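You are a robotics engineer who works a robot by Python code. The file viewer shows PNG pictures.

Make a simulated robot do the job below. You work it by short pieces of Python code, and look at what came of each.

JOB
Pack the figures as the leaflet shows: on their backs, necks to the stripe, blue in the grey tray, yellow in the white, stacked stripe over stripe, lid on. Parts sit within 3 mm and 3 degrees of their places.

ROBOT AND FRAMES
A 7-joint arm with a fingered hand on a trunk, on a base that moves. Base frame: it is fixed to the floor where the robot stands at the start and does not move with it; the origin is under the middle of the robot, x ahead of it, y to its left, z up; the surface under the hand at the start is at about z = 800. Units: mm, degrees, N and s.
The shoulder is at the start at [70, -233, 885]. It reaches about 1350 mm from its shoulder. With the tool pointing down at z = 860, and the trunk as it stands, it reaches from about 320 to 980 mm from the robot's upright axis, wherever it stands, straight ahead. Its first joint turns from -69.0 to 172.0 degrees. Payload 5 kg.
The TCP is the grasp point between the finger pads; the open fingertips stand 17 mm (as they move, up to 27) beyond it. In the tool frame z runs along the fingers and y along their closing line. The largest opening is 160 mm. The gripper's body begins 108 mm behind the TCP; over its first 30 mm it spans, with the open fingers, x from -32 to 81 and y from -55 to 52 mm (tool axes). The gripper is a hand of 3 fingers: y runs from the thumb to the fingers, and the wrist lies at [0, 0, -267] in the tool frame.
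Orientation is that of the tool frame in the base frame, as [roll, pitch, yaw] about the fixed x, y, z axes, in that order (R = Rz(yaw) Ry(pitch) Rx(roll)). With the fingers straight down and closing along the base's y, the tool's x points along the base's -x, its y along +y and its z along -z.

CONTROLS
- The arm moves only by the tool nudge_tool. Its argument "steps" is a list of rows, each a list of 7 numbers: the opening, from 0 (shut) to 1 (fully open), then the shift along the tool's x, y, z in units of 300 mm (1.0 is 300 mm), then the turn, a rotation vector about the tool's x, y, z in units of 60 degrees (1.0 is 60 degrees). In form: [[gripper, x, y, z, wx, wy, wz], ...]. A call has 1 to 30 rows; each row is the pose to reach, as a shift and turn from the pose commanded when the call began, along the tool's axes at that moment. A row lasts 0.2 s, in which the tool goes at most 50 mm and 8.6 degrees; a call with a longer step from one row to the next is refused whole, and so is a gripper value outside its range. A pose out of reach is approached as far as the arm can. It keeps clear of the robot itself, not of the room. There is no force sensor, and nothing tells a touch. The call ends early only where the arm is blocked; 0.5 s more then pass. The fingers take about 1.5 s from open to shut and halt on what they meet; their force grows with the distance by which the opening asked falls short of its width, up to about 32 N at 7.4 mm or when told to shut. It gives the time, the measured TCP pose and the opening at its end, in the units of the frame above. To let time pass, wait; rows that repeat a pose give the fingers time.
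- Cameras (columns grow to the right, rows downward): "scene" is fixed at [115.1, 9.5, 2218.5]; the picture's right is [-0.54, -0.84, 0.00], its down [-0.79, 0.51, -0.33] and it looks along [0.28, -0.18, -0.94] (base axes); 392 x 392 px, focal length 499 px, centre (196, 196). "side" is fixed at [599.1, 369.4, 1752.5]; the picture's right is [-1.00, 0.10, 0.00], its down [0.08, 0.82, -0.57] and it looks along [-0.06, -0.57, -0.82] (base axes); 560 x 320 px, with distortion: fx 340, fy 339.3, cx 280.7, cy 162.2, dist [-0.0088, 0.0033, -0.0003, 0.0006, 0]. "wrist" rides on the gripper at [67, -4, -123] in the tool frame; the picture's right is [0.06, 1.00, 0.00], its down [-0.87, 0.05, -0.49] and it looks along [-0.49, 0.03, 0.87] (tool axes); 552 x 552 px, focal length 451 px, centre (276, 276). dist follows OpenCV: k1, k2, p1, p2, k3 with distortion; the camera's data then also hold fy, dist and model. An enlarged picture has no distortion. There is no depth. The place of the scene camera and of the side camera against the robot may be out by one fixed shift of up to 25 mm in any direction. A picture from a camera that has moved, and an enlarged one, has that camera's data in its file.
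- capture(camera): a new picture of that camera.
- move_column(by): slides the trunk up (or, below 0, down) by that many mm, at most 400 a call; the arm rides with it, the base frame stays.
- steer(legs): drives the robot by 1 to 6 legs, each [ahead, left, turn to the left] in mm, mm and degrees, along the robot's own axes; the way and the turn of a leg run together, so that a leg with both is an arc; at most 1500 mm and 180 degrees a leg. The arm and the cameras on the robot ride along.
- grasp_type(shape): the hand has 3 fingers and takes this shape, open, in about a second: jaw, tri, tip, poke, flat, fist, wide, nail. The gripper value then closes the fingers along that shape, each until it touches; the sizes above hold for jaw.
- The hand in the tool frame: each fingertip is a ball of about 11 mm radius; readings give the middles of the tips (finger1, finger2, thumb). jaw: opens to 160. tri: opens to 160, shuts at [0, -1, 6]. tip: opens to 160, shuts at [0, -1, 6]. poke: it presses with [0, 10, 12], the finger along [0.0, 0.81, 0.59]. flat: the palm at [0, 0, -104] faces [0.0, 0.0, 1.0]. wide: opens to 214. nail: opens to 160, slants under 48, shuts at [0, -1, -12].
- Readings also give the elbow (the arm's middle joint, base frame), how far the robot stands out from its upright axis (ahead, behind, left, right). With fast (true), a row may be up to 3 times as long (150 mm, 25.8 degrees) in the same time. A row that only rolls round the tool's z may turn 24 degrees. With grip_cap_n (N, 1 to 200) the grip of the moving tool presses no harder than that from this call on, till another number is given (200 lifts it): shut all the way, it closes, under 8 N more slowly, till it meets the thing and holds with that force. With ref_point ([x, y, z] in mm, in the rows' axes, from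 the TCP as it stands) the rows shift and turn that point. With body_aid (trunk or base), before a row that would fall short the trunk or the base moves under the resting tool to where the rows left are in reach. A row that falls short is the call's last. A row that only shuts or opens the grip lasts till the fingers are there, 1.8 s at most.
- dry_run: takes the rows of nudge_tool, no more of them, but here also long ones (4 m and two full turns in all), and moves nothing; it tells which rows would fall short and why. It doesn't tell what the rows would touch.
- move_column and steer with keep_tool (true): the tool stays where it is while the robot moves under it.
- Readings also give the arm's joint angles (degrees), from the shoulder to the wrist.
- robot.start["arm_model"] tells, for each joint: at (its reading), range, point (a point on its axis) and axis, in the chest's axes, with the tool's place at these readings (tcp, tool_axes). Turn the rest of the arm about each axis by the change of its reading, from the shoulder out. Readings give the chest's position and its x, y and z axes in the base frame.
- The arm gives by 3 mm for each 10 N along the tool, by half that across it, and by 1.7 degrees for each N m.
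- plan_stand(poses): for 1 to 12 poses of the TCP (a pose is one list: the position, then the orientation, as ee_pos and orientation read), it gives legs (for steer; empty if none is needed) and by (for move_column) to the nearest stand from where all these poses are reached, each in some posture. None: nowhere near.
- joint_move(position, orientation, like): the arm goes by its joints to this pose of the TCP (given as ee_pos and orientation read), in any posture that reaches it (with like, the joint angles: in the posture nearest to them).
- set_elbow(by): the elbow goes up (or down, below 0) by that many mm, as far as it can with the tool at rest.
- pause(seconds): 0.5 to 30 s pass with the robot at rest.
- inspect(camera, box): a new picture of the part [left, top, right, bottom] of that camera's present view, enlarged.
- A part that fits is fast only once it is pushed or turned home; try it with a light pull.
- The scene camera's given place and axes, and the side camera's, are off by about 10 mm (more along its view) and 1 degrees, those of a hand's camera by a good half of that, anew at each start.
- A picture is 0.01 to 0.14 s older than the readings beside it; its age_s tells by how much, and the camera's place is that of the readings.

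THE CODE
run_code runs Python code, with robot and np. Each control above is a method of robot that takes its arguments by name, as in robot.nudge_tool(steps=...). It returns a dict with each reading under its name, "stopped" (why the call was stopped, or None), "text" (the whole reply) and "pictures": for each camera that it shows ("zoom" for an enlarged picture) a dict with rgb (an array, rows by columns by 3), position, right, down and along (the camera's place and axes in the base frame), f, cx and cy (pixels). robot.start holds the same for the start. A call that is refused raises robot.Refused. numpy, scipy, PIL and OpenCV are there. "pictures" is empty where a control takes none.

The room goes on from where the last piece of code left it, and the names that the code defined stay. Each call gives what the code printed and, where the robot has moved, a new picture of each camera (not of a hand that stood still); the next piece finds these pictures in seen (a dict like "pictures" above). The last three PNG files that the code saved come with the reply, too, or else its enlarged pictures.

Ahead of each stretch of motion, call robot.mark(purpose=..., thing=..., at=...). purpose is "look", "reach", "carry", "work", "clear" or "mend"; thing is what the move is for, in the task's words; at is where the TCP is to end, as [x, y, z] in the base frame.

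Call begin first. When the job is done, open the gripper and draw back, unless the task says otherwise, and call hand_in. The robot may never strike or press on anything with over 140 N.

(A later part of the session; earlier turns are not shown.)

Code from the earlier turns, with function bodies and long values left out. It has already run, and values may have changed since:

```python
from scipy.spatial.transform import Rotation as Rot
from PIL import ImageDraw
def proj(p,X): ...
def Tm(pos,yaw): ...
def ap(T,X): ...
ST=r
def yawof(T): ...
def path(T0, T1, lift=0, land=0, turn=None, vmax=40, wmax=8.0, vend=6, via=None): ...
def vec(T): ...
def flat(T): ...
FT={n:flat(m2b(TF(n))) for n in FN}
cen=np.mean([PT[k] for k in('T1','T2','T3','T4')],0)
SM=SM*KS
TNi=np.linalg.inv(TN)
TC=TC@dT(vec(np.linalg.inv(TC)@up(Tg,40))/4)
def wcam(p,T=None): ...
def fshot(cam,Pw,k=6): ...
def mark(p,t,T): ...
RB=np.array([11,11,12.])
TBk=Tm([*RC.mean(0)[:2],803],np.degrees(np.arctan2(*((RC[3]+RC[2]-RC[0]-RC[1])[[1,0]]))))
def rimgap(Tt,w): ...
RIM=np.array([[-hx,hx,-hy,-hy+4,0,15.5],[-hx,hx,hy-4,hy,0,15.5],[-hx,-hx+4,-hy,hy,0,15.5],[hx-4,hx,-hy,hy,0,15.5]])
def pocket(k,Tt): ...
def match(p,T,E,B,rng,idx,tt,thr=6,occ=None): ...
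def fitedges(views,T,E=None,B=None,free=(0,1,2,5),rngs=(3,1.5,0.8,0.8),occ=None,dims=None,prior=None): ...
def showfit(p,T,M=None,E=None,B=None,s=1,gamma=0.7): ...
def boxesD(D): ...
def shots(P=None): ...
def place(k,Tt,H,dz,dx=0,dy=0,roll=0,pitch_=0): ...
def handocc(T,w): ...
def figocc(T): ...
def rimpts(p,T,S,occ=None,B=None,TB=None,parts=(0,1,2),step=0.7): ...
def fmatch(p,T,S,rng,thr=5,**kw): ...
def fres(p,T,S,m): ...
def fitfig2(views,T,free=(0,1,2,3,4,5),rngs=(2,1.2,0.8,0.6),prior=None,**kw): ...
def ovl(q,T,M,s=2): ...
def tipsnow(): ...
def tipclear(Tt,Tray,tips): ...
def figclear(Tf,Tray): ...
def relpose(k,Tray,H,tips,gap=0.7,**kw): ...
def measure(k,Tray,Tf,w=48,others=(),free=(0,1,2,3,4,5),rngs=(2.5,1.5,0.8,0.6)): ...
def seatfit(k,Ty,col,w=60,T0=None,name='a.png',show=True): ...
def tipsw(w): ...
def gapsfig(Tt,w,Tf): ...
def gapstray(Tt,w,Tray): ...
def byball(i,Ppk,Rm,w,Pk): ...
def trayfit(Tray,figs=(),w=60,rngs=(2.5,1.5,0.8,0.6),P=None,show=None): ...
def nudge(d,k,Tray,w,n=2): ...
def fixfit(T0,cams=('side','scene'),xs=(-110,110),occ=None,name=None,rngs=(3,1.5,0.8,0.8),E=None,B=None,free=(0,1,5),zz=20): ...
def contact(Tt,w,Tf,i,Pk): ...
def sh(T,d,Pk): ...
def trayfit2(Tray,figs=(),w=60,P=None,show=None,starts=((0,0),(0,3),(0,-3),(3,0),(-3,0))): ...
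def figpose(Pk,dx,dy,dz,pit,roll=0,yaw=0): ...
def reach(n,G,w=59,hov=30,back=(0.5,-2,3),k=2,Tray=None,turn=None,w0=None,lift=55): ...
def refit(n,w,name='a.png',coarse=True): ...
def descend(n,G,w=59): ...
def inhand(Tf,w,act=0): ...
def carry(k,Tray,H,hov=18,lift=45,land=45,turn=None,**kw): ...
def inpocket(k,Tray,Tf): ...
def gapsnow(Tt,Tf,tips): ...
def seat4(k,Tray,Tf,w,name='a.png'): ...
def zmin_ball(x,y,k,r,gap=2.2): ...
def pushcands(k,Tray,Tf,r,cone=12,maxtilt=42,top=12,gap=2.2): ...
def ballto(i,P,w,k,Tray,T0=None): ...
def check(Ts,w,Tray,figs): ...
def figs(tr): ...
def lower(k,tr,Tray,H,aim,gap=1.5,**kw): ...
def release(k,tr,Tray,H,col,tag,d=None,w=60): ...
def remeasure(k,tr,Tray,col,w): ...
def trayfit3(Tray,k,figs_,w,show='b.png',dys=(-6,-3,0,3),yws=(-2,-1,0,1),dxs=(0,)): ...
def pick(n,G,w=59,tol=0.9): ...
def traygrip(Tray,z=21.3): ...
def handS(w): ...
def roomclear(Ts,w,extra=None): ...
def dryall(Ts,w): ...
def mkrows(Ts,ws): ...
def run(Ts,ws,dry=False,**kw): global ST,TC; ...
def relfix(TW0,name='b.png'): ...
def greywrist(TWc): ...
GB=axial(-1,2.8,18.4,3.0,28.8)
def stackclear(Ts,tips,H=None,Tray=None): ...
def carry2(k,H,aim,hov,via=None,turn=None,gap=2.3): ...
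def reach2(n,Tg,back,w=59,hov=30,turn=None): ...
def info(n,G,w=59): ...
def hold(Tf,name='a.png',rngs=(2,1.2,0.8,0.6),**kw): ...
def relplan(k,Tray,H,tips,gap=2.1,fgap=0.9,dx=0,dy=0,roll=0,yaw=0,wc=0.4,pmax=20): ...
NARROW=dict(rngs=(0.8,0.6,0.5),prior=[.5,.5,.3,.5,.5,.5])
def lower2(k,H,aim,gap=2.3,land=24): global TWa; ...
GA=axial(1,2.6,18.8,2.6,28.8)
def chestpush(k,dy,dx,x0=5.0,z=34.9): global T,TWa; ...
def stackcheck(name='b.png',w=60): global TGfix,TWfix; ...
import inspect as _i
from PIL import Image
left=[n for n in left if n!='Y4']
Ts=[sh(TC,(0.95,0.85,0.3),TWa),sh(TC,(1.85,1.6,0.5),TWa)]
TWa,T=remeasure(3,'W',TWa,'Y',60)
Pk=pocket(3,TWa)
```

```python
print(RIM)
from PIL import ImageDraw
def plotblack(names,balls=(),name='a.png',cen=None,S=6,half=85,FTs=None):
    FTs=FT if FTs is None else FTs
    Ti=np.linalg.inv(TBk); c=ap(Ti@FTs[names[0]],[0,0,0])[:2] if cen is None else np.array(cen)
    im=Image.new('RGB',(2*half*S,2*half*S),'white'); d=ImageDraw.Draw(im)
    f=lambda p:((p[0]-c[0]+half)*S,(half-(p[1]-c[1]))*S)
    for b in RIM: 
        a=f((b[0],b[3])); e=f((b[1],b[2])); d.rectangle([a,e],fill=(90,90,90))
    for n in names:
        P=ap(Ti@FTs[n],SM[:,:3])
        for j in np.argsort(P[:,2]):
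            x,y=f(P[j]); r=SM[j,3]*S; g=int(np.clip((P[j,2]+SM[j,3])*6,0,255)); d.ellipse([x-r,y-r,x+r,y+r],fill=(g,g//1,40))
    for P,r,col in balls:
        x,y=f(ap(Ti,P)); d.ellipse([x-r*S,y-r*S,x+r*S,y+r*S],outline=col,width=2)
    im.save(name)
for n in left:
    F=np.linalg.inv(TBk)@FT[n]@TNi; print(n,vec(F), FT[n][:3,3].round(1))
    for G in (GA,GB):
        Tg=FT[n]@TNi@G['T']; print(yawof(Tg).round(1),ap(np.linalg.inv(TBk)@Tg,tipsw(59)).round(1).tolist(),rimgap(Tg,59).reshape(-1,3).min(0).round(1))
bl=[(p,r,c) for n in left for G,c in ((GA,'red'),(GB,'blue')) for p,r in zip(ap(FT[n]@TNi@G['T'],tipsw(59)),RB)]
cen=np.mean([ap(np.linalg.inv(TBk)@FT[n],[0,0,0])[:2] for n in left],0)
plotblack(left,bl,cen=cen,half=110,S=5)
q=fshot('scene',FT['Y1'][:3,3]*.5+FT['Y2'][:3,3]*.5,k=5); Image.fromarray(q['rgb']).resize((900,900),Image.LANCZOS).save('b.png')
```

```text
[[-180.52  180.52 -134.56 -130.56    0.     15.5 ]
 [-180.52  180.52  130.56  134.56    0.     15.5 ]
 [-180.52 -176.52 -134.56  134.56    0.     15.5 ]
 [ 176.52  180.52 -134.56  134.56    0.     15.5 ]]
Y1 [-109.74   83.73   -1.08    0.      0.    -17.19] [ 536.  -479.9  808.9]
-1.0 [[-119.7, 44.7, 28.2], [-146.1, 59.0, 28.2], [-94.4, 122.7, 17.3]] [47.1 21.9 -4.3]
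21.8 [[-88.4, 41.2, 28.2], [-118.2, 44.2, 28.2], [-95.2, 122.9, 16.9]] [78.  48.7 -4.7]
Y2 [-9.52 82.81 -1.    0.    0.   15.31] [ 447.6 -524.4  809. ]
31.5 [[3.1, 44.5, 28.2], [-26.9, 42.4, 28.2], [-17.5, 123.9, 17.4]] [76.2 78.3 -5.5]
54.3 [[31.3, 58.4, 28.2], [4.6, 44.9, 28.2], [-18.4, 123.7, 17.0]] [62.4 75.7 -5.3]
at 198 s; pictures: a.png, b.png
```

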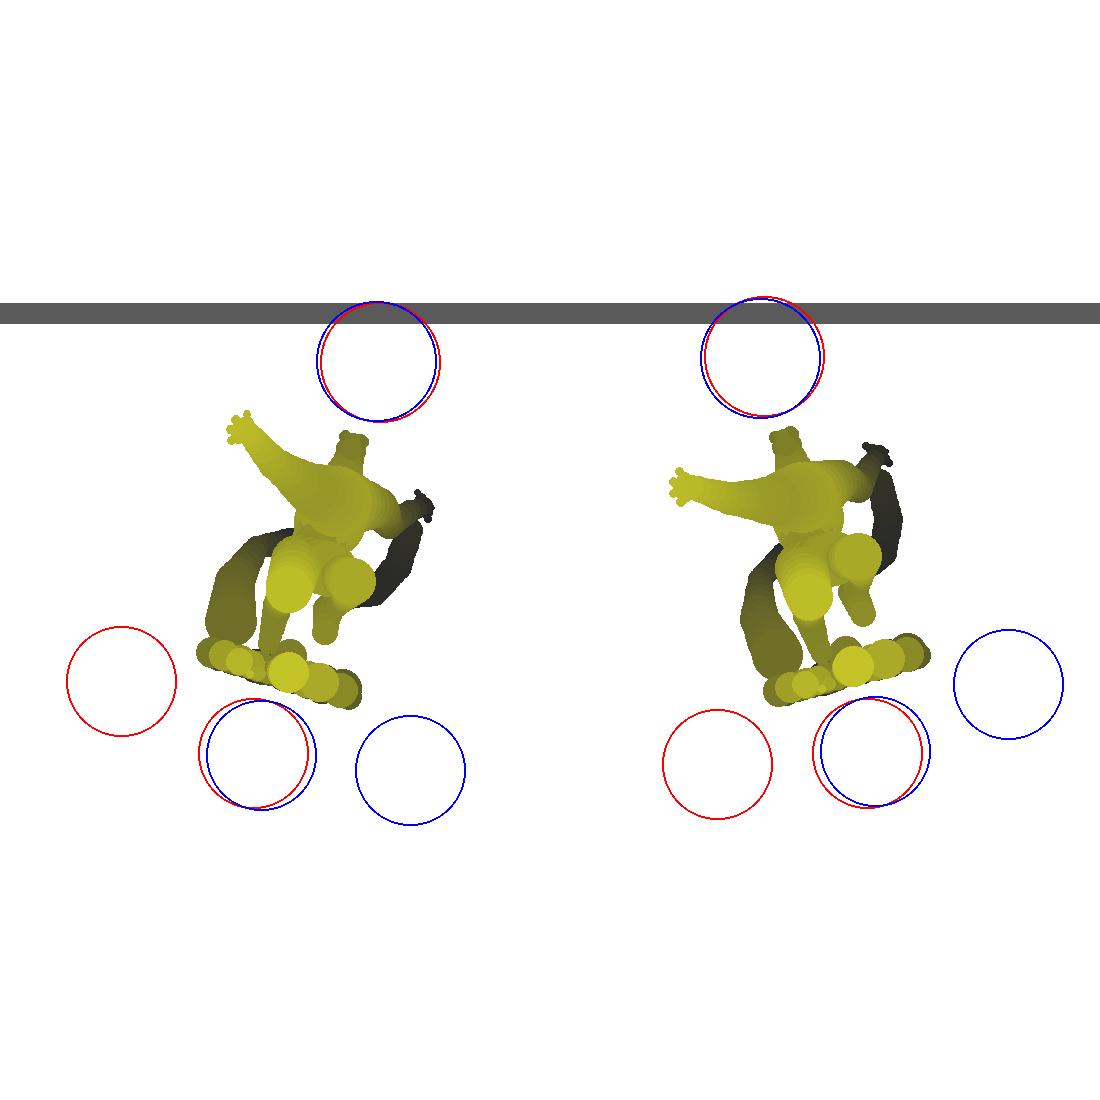

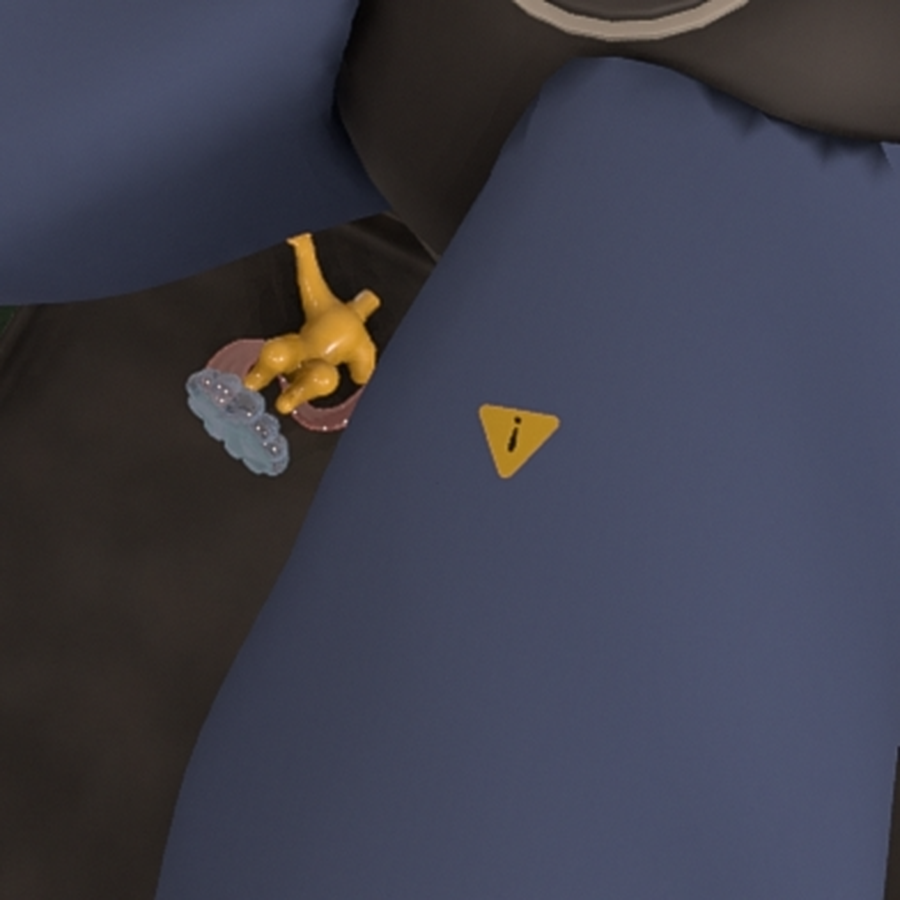

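```python
def neckplan(n,G,w=59,rg=1.8,rr=11.3):
    F=FT[n]@TNi; Tg=F@G['T']; out=[]
    for dz in np.arange(0,12,0.5):
        for dy in np.arange(-8,2,0.1)[::-1]:
            t=sh(Tg,(0,dy,dz),F); d,p,nn=contact(t,w,FT[n],2,F)
            if d+12-rr<=0: break
        t0=sh(t,(0,1.2,0),F); g=rimgap(t0,w).reshape(-1,3).min(0)[2]
        out.append((dz,dy,g,np.degrees(np.arcsin(-nn[2])),p,nn))
        print(dz,round(dy,1),'rim gap at 1.2 back',round(g,1),'tilt',round(out[-1][3]),p.round(1),nn.round(2),gapsfig(t,w,FT[n]).round(1))
    return out
for n in left: print(n); neckplan(n,GA)
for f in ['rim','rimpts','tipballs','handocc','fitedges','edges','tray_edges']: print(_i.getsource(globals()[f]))
```

```text
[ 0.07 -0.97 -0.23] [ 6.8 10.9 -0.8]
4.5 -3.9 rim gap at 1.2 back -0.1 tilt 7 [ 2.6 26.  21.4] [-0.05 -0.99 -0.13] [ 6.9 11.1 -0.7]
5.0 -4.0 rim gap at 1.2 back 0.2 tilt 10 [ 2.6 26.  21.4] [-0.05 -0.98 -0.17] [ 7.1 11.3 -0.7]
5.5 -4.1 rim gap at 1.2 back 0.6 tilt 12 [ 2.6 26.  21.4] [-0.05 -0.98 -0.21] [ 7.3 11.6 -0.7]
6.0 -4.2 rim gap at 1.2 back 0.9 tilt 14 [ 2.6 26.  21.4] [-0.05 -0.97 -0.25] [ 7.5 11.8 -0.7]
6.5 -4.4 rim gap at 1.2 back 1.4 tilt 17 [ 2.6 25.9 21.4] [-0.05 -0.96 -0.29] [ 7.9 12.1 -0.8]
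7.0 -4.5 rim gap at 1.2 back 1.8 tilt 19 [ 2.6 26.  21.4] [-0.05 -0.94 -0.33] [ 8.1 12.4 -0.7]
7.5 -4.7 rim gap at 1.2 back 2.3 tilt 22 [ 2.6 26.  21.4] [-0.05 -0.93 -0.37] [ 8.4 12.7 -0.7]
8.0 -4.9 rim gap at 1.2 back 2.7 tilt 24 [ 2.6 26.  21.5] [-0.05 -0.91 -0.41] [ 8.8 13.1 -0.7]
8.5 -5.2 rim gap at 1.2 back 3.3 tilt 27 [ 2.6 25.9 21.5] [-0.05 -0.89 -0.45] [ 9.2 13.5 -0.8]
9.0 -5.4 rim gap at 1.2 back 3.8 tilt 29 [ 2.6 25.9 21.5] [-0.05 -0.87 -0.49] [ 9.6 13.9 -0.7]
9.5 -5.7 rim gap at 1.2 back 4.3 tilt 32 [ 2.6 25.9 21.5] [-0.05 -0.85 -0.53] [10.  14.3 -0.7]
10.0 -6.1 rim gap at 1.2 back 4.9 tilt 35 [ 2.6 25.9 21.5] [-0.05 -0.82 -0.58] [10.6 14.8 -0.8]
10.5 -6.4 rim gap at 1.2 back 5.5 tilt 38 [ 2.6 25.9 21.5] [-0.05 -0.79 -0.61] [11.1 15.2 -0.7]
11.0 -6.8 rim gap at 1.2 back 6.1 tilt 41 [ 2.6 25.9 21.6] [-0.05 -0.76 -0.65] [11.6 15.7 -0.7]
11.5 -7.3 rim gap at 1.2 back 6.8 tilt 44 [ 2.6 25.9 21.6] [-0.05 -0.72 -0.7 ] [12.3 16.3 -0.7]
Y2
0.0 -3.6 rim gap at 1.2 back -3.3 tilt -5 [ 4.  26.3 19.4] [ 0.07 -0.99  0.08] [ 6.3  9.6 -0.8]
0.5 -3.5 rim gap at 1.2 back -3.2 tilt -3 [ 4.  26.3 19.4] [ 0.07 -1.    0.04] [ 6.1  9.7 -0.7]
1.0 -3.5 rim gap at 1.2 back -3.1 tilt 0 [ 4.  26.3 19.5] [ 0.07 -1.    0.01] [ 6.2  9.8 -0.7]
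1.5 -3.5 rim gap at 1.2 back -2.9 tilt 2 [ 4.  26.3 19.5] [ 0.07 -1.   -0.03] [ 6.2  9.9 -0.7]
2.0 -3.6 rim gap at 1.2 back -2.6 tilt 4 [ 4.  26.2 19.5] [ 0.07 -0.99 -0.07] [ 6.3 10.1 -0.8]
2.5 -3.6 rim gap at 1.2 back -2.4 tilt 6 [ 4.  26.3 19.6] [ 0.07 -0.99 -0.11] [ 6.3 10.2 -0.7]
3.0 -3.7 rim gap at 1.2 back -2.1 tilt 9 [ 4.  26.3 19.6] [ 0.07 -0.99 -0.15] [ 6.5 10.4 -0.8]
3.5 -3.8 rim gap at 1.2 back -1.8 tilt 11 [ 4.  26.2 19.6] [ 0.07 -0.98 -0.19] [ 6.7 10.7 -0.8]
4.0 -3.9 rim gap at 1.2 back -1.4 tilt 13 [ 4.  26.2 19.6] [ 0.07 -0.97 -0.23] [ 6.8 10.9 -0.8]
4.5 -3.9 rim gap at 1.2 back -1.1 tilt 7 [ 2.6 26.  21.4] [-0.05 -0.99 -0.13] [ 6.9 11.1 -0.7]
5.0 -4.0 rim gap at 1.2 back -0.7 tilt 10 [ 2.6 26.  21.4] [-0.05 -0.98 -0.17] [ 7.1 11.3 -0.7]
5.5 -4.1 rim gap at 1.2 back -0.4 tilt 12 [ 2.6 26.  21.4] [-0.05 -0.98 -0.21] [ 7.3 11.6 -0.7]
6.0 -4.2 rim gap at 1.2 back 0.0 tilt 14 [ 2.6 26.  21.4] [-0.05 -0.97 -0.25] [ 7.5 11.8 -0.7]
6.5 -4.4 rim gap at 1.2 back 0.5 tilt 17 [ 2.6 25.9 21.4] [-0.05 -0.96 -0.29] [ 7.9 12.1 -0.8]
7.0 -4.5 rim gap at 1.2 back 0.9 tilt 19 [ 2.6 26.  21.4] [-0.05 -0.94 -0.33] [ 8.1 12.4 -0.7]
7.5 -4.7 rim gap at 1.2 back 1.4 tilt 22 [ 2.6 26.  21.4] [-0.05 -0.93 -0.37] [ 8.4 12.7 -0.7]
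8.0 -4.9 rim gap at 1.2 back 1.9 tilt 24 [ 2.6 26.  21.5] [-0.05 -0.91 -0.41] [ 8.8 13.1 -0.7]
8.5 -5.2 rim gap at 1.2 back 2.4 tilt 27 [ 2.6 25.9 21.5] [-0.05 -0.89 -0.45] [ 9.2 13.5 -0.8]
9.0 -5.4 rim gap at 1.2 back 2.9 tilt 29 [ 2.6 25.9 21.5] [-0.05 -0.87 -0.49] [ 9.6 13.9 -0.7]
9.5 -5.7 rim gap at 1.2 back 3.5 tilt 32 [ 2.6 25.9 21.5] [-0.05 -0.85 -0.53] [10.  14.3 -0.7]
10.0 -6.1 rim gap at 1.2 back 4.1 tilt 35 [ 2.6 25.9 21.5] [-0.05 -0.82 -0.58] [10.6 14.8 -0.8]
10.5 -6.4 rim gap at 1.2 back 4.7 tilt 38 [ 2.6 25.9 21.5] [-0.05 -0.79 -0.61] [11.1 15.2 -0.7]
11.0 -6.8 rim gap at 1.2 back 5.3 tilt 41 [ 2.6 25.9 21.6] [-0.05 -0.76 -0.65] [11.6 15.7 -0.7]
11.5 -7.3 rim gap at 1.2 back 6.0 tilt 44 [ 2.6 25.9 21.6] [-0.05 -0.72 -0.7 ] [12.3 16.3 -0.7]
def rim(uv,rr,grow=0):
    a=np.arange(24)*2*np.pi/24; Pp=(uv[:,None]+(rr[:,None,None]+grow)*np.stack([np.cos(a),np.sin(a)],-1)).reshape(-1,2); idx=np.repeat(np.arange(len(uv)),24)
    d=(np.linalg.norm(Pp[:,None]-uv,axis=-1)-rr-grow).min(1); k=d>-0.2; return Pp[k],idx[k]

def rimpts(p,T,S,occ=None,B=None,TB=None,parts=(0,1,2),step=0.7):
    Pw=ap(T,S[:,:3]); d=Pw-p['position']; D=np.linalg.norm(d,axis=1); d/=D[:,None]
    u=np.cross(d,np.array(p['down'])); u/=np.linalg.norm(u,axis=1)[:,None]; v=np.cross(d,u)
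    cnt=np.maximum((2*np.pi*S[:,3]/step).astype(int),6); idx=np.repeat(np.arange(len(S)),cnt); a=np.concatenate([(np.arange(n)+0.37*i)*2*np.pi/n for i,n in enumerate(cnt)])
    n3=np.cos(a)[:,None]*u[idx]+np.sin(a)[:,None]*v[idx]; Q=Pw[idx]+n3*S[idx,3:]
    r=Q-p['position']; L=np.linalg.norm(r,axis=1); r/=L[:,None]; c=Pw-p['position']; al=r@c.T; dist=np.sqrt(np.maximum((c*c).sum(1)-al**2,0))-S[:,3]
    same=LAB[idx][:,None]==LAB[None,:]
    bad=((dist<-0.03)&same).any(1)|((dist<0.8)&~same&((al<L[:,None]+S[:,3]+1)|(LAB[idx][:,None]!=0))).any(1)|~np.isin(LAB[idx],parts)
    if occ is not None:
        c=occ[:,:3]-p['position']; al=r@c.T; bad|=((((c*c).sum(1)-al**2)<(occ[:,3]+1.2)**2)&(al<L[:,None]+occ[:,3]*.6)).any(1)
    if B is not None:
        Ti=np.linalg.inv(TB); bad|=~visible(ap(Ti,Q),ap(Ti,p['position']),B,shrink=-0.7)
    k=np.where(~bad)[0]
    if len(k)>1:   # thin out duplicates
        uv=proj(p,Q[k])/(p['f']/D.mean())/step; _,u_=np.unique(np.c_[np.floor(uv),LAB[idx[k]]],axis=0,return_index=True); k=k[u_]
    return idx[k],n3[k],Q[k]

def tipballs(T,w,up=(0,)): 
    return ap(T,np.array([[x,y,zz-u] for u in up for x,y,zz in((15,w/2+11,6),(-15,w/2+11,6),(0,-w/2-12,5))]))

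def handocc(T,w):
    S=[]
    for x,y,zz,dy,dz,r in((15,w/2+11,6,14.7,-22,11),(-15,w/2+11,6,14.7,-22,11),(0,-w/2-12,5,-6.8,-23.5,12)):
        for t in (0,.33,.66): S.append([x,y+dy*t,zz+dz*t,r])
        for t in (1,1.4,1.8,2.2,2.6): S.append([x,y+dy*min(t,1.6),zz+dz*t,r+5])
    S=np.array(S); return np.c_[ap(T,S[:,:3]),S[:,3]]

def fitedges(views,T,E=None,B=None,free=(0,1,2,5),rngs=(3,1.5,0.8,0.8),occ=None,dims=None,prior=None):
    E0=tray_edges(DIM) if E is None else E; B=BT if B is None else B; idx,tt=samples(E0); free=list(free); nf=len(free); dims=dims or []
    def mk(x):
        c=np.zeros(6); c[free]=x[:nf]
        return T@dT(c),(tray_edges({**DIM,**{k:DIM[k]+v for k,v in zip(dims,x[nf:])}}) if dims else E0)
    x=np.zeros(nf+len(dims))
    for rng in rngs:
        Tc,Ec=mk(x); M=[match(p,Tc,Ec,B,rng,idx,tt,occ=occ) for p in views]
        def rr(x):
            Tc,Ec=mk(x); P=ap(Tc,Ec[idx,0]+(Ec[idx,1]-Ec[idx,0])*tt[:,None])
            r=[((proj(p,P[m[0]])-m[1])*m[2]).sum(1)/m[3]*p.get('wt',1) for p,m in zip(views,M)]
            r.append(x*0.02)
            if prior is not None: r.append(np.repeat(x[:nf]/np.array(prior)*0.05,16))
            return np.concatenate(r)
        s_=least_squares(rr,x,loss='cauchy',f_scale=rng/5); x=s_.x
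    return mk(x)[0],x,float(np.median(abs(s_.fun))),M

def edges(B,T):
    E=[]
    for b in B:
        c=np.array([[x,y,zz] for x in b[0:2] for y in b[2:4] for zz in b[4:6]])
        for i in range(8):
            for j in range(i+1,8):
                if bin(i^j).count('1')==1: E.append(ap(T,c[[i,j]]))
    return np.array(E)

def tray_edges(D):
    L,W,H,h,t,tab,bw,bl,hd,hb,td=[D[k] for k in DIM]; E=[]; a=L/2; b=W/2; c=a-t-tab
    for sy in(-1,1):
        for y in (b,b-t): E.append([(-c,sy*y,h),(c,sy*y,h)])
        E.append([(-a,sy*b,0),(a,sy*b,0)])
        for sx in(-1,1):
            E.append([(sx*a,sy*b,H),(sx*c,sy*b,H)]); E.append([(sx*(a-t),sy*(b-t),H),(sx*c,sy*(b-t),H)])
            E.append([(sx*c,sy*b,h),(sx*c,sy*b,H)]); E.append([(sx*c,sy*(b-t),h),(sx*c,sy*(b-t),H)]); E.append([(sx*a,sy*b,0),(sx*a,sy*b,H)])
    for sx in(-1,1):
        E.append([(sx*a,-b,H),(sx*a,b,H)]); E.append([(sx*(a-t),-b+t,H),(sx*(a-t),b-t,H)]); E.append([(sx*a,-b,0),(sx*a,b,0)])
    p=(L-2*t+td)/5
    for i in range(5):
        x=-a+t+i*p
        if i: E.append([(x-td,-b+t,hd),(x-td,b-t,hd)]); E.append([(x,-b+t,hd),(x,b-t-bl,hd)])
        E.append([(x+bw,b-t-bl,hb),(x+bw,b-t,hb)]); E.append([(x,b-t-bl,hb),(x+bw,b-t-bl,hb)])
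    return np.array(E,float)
at 198 s; pictures: none, as the robot has not moved
```

```python
def pushpose(n,G,dz=7.8,back=1.3,w=59,rr=11.3):
    F=FT[n]@TNi; Tg=F@G['T']
    for dy in np.arange(-9,2,0.05)[::-1]:
        t=sh(Tg,(0,dy,dz),F)
        if contact(t,w,FT[n],2,F)[0]+12-rr<=0: break
    return sh(t,(0,back,0),F)
n='Y1'; G=GA; Tp=pushpose(n,G)
print(yawof(TC),yawof(Tp),rimgap(Tp,59).reshape(-1,3).min(0))
reach2(n,Tp,(-1.5,-2.5,2.5),hov=23)
Tf,out=refit(n,59); FT[n]=Tf
```

```text
33.217477655010654 -0.9579697671684073 [48.33 24.77  2.46]
 tips to stack [6, 17, 39, 37, 27, 26, 33, 58, 91, 125, 158, 193, 229, 265, 292, 303, 303, 303] min 3.9 figure min 3.9 
leaflet 117 wall 135 rows 18
t 202.6 pos [538.3, -475.2, 860.0] err [-1.   1.1 -2. ] [ 0.15 -0.03 -0.47] w 59.3 tips [[14.7, 39.5, 5.7], [-15.0, 40.1, 5.5], [-0.1, -40.5, 5.2]] q [103, 39, -120, 89, -67, 18, 9] stop None
 coarse [-0.74 -0.44 -0.6 ] 0.13
  (0, 1, 2, 3, 4, 5) [-0.77 -0.61 -0.1  -0.75 -0.47 -0.38] 0.149 456
  (0, 1, 5) [-0.83 -0.44  0.    0.    0.   -0.71] 0.151 445
  (0, 1, 2, 5) [-0.94 -0.43 -0.26  0.    0.   -0.74] 0.149 453
at 203 s; pictures: scene, wrist, side, a.png
```

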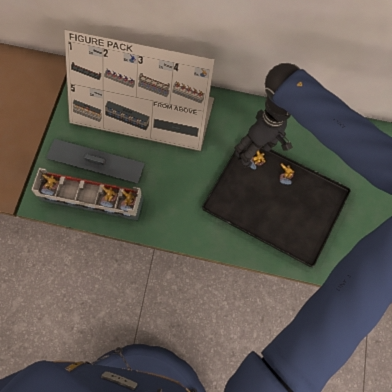

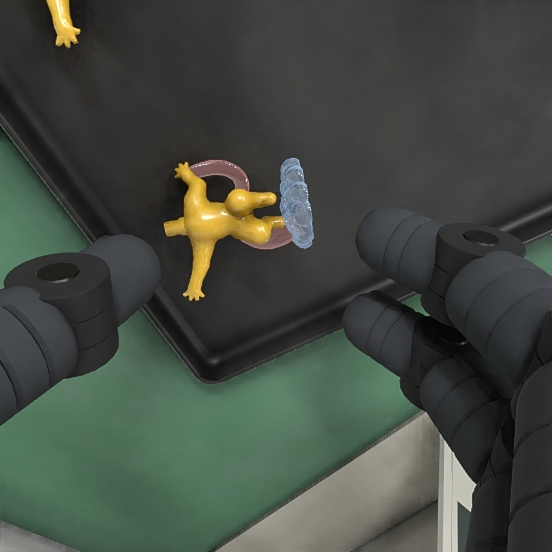

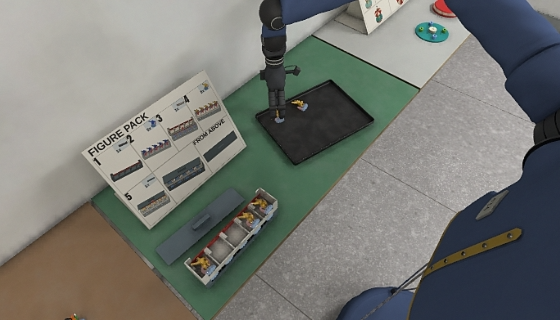

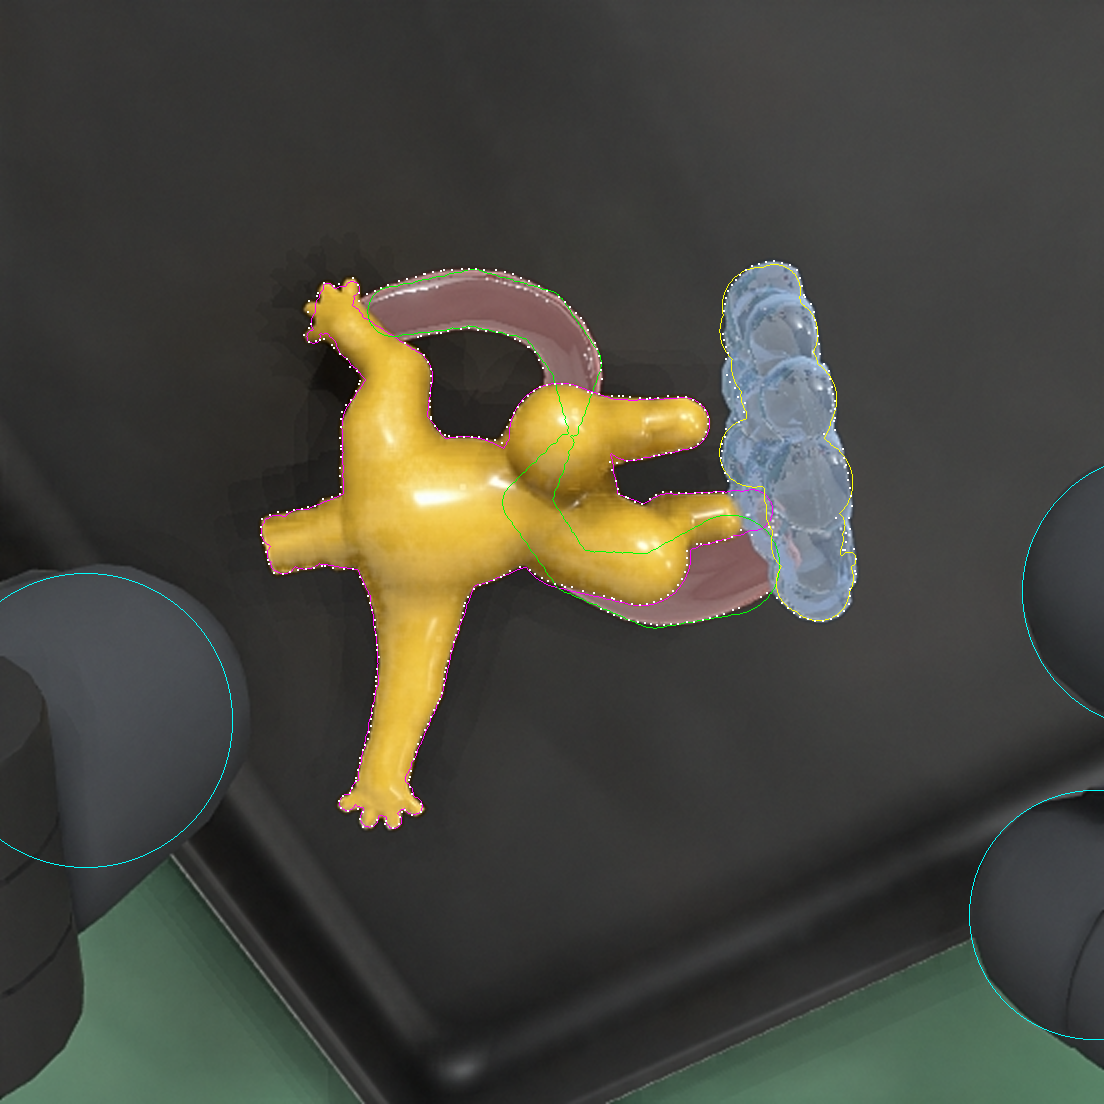

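```python
def drawE(q,E,name,s=2,cols=None,gain=2.2):
    im=Image.fromarray(np.clip((q['rgb']/255.)**(1/gain)*255,0,255).astype(np.uint8)); im=im.resize((im.width*s,im.height*s),Image.LANCZOS); d=ImageDraw.Draw(im)
    for j,e in enumerate(E):
        P=e[0]+(e[1]-e[0])*np.linspace(0,1,max(int(np.linalg.norm(e[1]-e[0])/2),3))[:,None]
        P=P[(P-q['position'])@np.array(q['along'])>20]
        if len(P):
            for u in (proj(q,P)+0.5)*s: d.point([u[0],u[1]],fill=cols[j] if cols else (0,255,255)); d.point([u[0]+1,u[1]],fill=cols[j] if cols else (0,255,255))
    im.save(name)
qf=wcam(robot.capture(camera='wrist')['pictures']['wrist'])
E=[];cols=[]
for y,z,c in ((130.56,15.5,(255,0,0)),(134.56,15.5,(0,255,255)),(130.56,3,(255,255,0))):
    E.append(ap(TBk,np.array([[-180,y,z],[100,y,z]]))); cols.append(c); E.append(ap(TBk,np.array([[-y-45.96,-130,z],[-y-45.96,134,z]]))); cols.append(c)
drawE(qf,E,'a.png',cols=cols)
Tp=pushpose(n,G); print(rimgap(Tp,59).reshape(-1,3).min(0), ap(np.linalg.inv(TBk)@Tp,tipsw(59)).round(1))
```

```text
[46.74 23.46  2.43] [[-122.3   41.5   35.7]
 [-148.5   56.1   35.7]
 [ -96.   119.2   24.9]]
at 203 s; pictures: a.png
```

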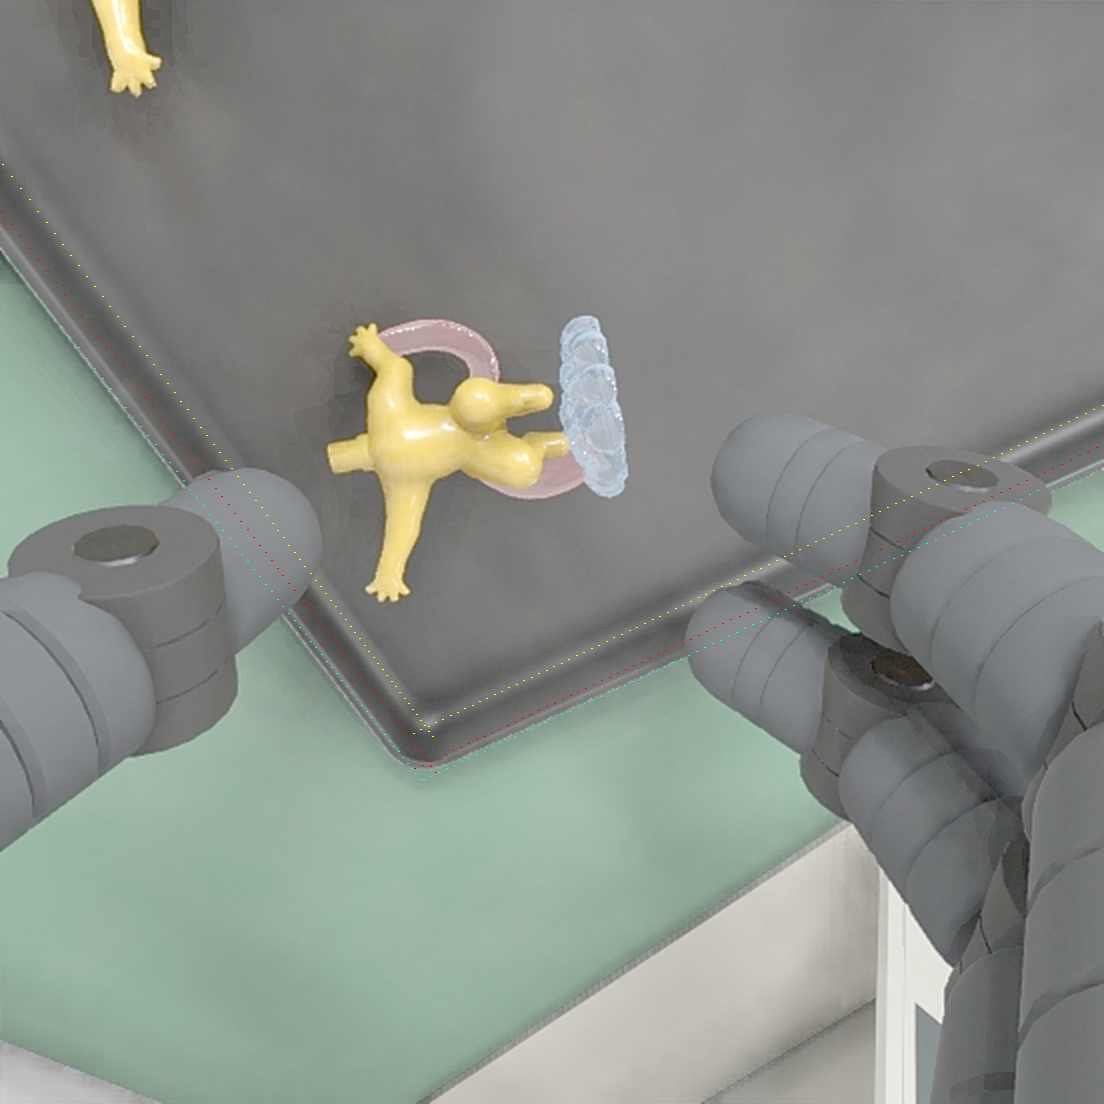

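```python
def slide(n,G,dz=8.2,back=2.0,by=9.0):
    F=FT[n]@TNi; Tp=pushpose(n,G,dz=dz,back=back); g=rimgap(Tp,59).reshape(-1,3).min(0); print('rim gap',g.round(1)); assert g.min()>1.7
    u=np.array([0.04,-1,0]); L=back+by; m=4
    Ts=path(TC,Tp,land=14,vmax=12,vend=4)+[sh(Tp,u*L*i/m,F) for i in range(1,m+1)]
    mark('work','yellow figure',Ts[-1]); run(Ts,59)
    FT[n]=sh(FT[n],u*by,F)
    Tf,out=refit(n,59); FT[n]=Tf; info(n,G); print(inhand(Tf,59))
slide(n,G)
```

```text
rim gap [47.  23.8  2.3]
t 204.5 pos [537.2, -463.7, 837.8] err [-0.8  1.9 -1.4] [ 0.15 -0.17 -0.22] w 59.3 tips [[14.7, 39.5, 5.7], [-15.0, 40.1, 5.5], [-0.1, -40.5, 5.2]] q [101, 39, -120, 90, -65, 17, 11] stop None
 coarse [ 0.81 -0.03  0.36] 0.14
  (0, 1, 2, 3, 4, 5) [ 0.66 -0.09 -0.73 -0.14 -1.13  0.43] 0.147 445
  (0, 1, 5) [ 0.76 -0.06  0.    0.    0.    0.37] 0.152 436
  (0, 1, 2, 5) [ 0.5  -0.07 -0.58  0.    0.    0.3 ] 0.152 444
(np.float64(48.7), 'Y2') [43.66 18.58  4.59]
 tips in figure frame [[1.4, -45.1, 38.0], [-28.0, -39.1, 38.0], [2.9, 36.9, 27.2]]
[[  1.38 -45.15  38.01]
 [-28.01 -39.11  38.01]
 [  2.92  36.9   27.18]]
at 205 s; pictures: scene, wrist, side, a.png
```

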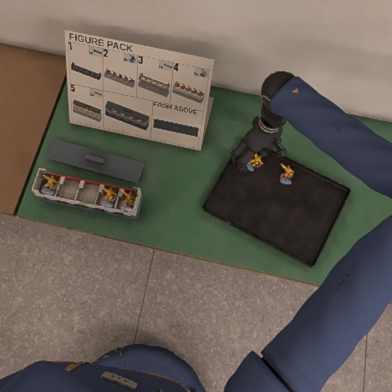

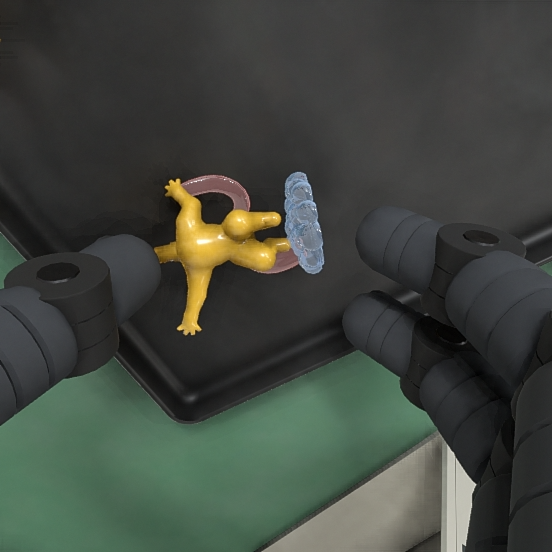

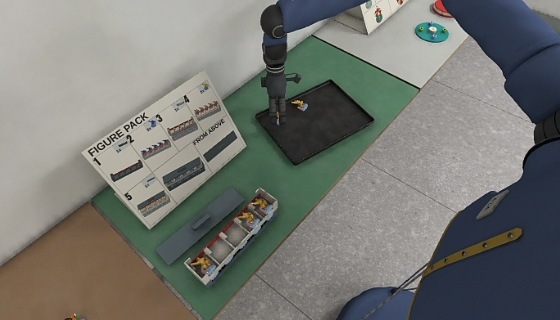

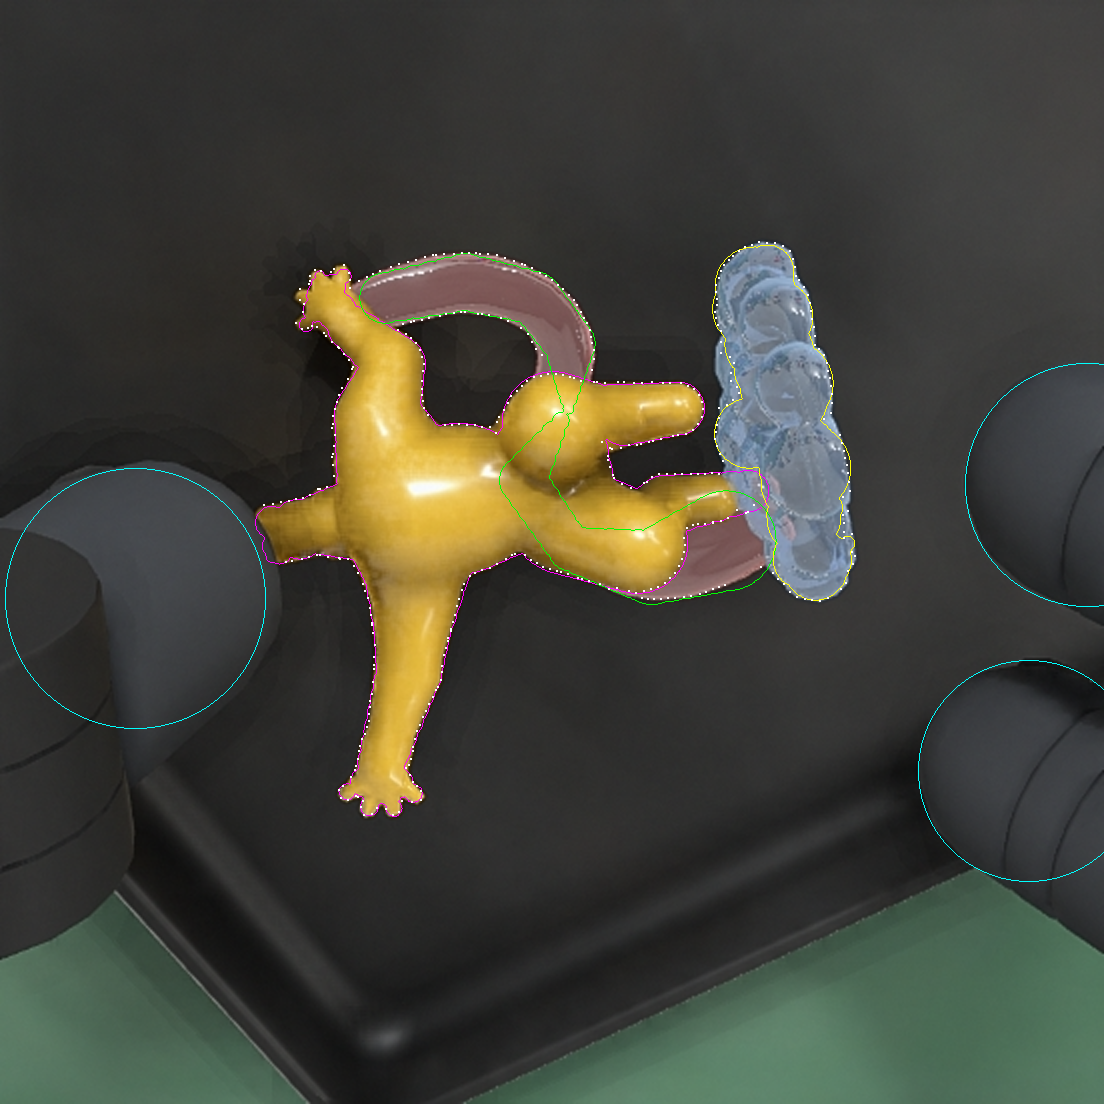

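```python
def pick2(n,G,w=59,tol=0.9):
    F=FT[n]@TNi; Tg=F@G['T']; d=np.linalg.inv(F[:3,:3])@(TC[:3,3]-Tg[:3,3]); Ts=[]
    rv=Rot.from_matrix(Tg[:3,:3].T@TC[:3,:3]).as_rotvec()
    for fy,fz in ((0.45,0.92),(0.08,0.6),(0,0.22),(0,0)):
        t=sh(Tg,(d[0]*fz,d[1]*fy,d[2]*fz),F); t[:3,:3]=Tg[:3,:3]@Rot.from_rotvec(rv*fz).as_matrix(); Ts.append(t)
    print([gapsfig(t,w,FT[n]).round(1).tolist() for t in Ts],[rimgap(t,w).min().round(1) for t in Ts])
    mark('reach','yellow figure',Tg); run(Ts,w)
    for it in range(2):
        Tf,out=refit(n,w,coarse=False); FT[n]=Tf; P=(inhand(Tf,w)+inhand(out[(0,1,2,3,4,5)],w))/2
        P0=ap(G['T'],tipsw(w)); e=(P-P0)[:,[0,2]].mean(0)
        if abs(e).max()<=tol: break
        print('off by',e.round(1))
        if it==1 or abs(e).max()>3: return None
        run([Tf@TNi@G['T']],w)
    run([TC.copy()]*2,45,grip_cap_n=2.5)
    return hold(Tf@Tm([0,-0.8,0.2],0))
Tf=pick2(n,G); H=np.linalg.inv(TC)@Tf
```

```text
[[6.3, 12.0, 1.8], [3.8, 9.7, 2.8], [2.8, 8.2, 2.8], [2.7, 7.6, 2.8]] [np.float64(8.7), np.float64(6.0), np.float64(4.8), np.float64(4.6)]
t 206.1 pos [538.5, -468.6, 830.8] err [0.1 1.8 0.4] [ 0.15 -0.2  -0.03] w 59.3 tips [[14.7, 39.5, 5.7], [-15.0, 40.1, 5.5], [-0.1, -40.5, 5.2]] q [101, 39, -120, 89, -65, 16, 10] stop None
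  (0, 1, 2, 3, 4, 5) [-0.38 -0.52  0.37 -0.62 -0.37  0.49] 0.137 442
  (0, 1, 5) [-0.64 -0.43  0.    0.    0.    0.12] 0.147 444
  (0, 1, 2, 5) [-0.49 -0.39  0.3   0.    0.    0.11] 0.147 443
 tips in figure frame [[2.5, -40.0, 28.9], [-26.9, -34.0, 28.9], [3.8, 42.1, 18.1]]
 tips in figure frame [[2.2, -40.1, 28.4], [-27.1, -34.0, 28.6], [4.0, 42.1, 18.5]]
t 207.2 pos [538.3, -468.6, 831.3] err [-0.1  1.8  0.9] [ 0.15 -0.21  0.07] w 47.4 tips [[15.0, 35.7, 6.6], [-15.2, 34.1, 5.1], [0.4, -35.2, 5.2]] q [101, 39, -120, 89, -65, 16, 10] stop None
 held: change [-0.36 -0.55 -0.67 -1.16 -0.78  1.44] 0.134 400
 tips in figure frame [[3.0, -35.5, 28.1], [-25.9, -27.2, 28.4], [4.2, 37.9, 20.2]]
at 207 s; pictures: scene, wrist, side, a.png
```

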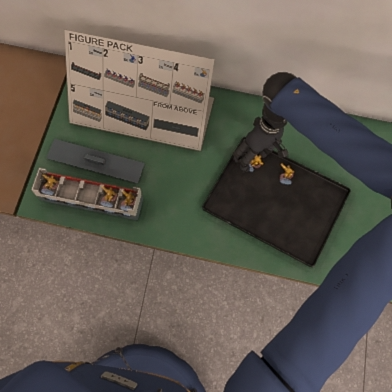

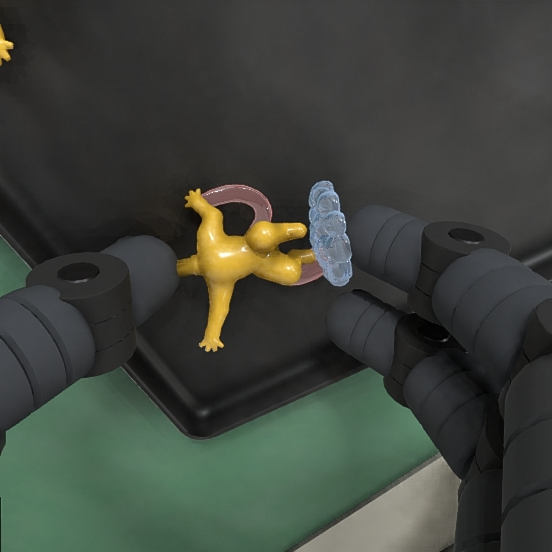

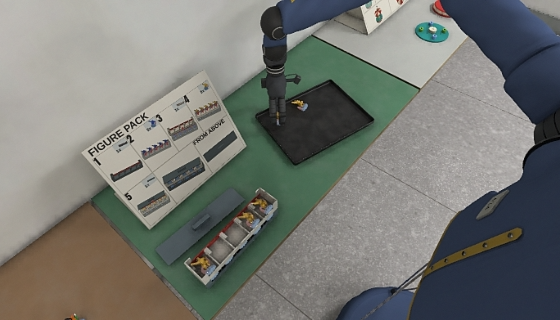

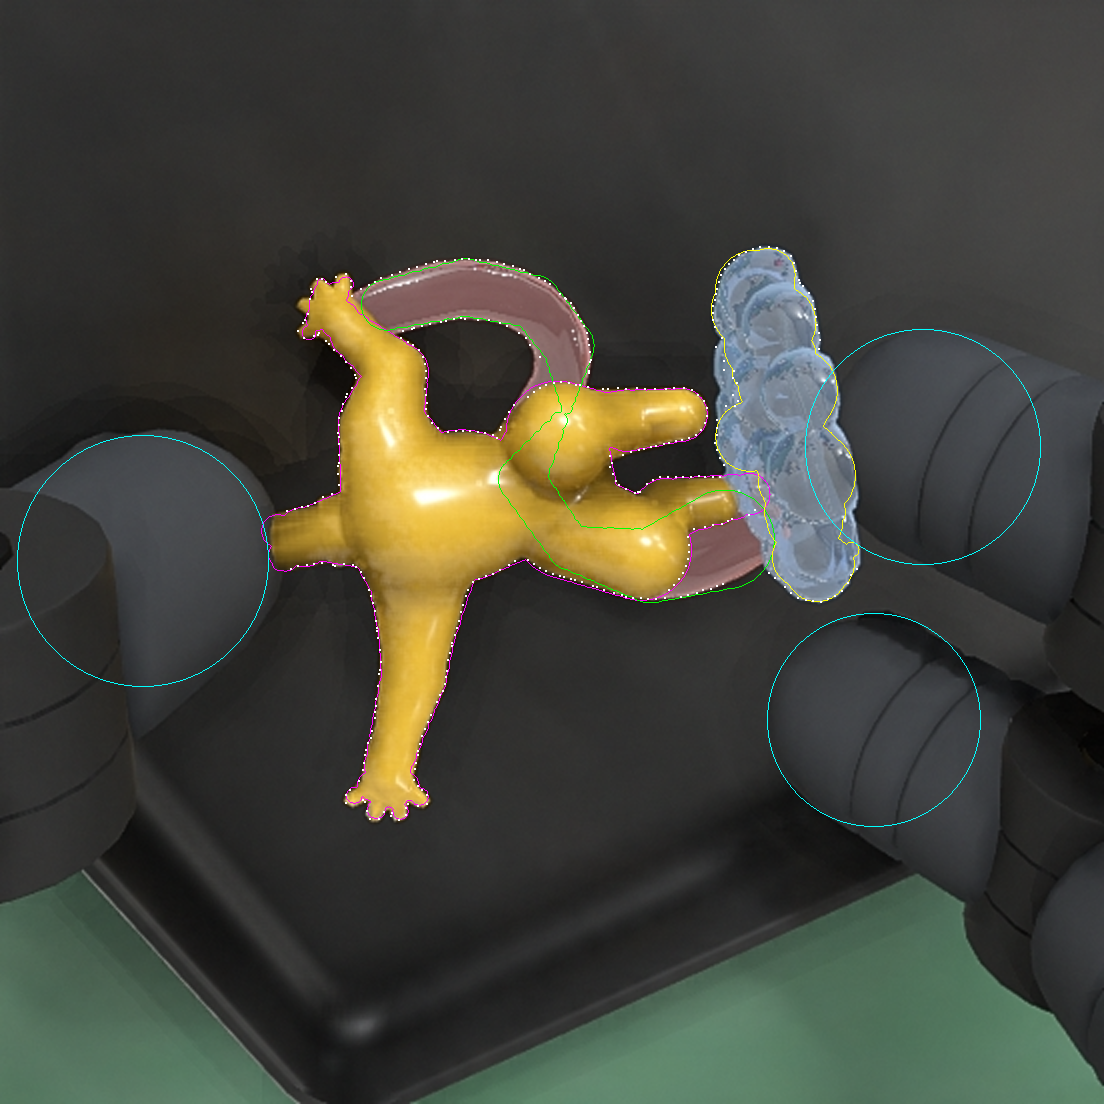

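```python
k=1; aim=(-0.8,-1.5,0.0)
b=carry2(k,H,aim,hov=22)
TWa=trayfit2(TWa,[TC@H]+figs('W'),ST['width']); Tf=hold(TC@H,**NARROW); H=np.linalg.inv(TC)@Tf
print(inpocket(k,TWa,Tf))
```

```text
[9.1 8.  5.9 8. ] [2.35 2.33 2.34] [11.74 12.33 12.34] 1.825608461858483
 tips to stack [303, 303, 299, 268, 232, 197, 163, 131, 103, 78, 56, 45, 47, 66, 66, 67, 66, 58, 41, 29, 23] min 23.5 figure min 11.7 [320, 320, 316, 285, 249, 214, 180, 146, 114, 85, 57, 40, 34, 50, 53, 56, 55, 49, 30, 17, 12]
leaflet 88 wall 140 rows 21
t 212.3 pos [741.3, 44.6, 914.0] err [-2.5  1.8 -1.7] [-0.    0.03 -0.23] w 47.4 tips [[15.0, 35.7, 6.6], [-14.9, 33.8, 5.9], [0.4, -35.2, 5.2]] q [105, -2, -108, 100, -67, 9, 29] stop None
 tray [ 0.49 -0.57 -0.61 -0.34 -0.16 -0.03] 0.05 [730, 526, 581, 684, 568]
 held: change [-0.55  0.11 -0.26 -0.22 -0.1   0.44] 0.137 395
 tips in figure frame [[3.3, -35.7, 28.2], [-25.5, -27.0, 28.5], [5.1, 37.6, 20.6]]
[-1.65 -1.01 28.68  8.11  0.06  0.45]
at 212 s; pictures: scene, wrist, side, a.png
```

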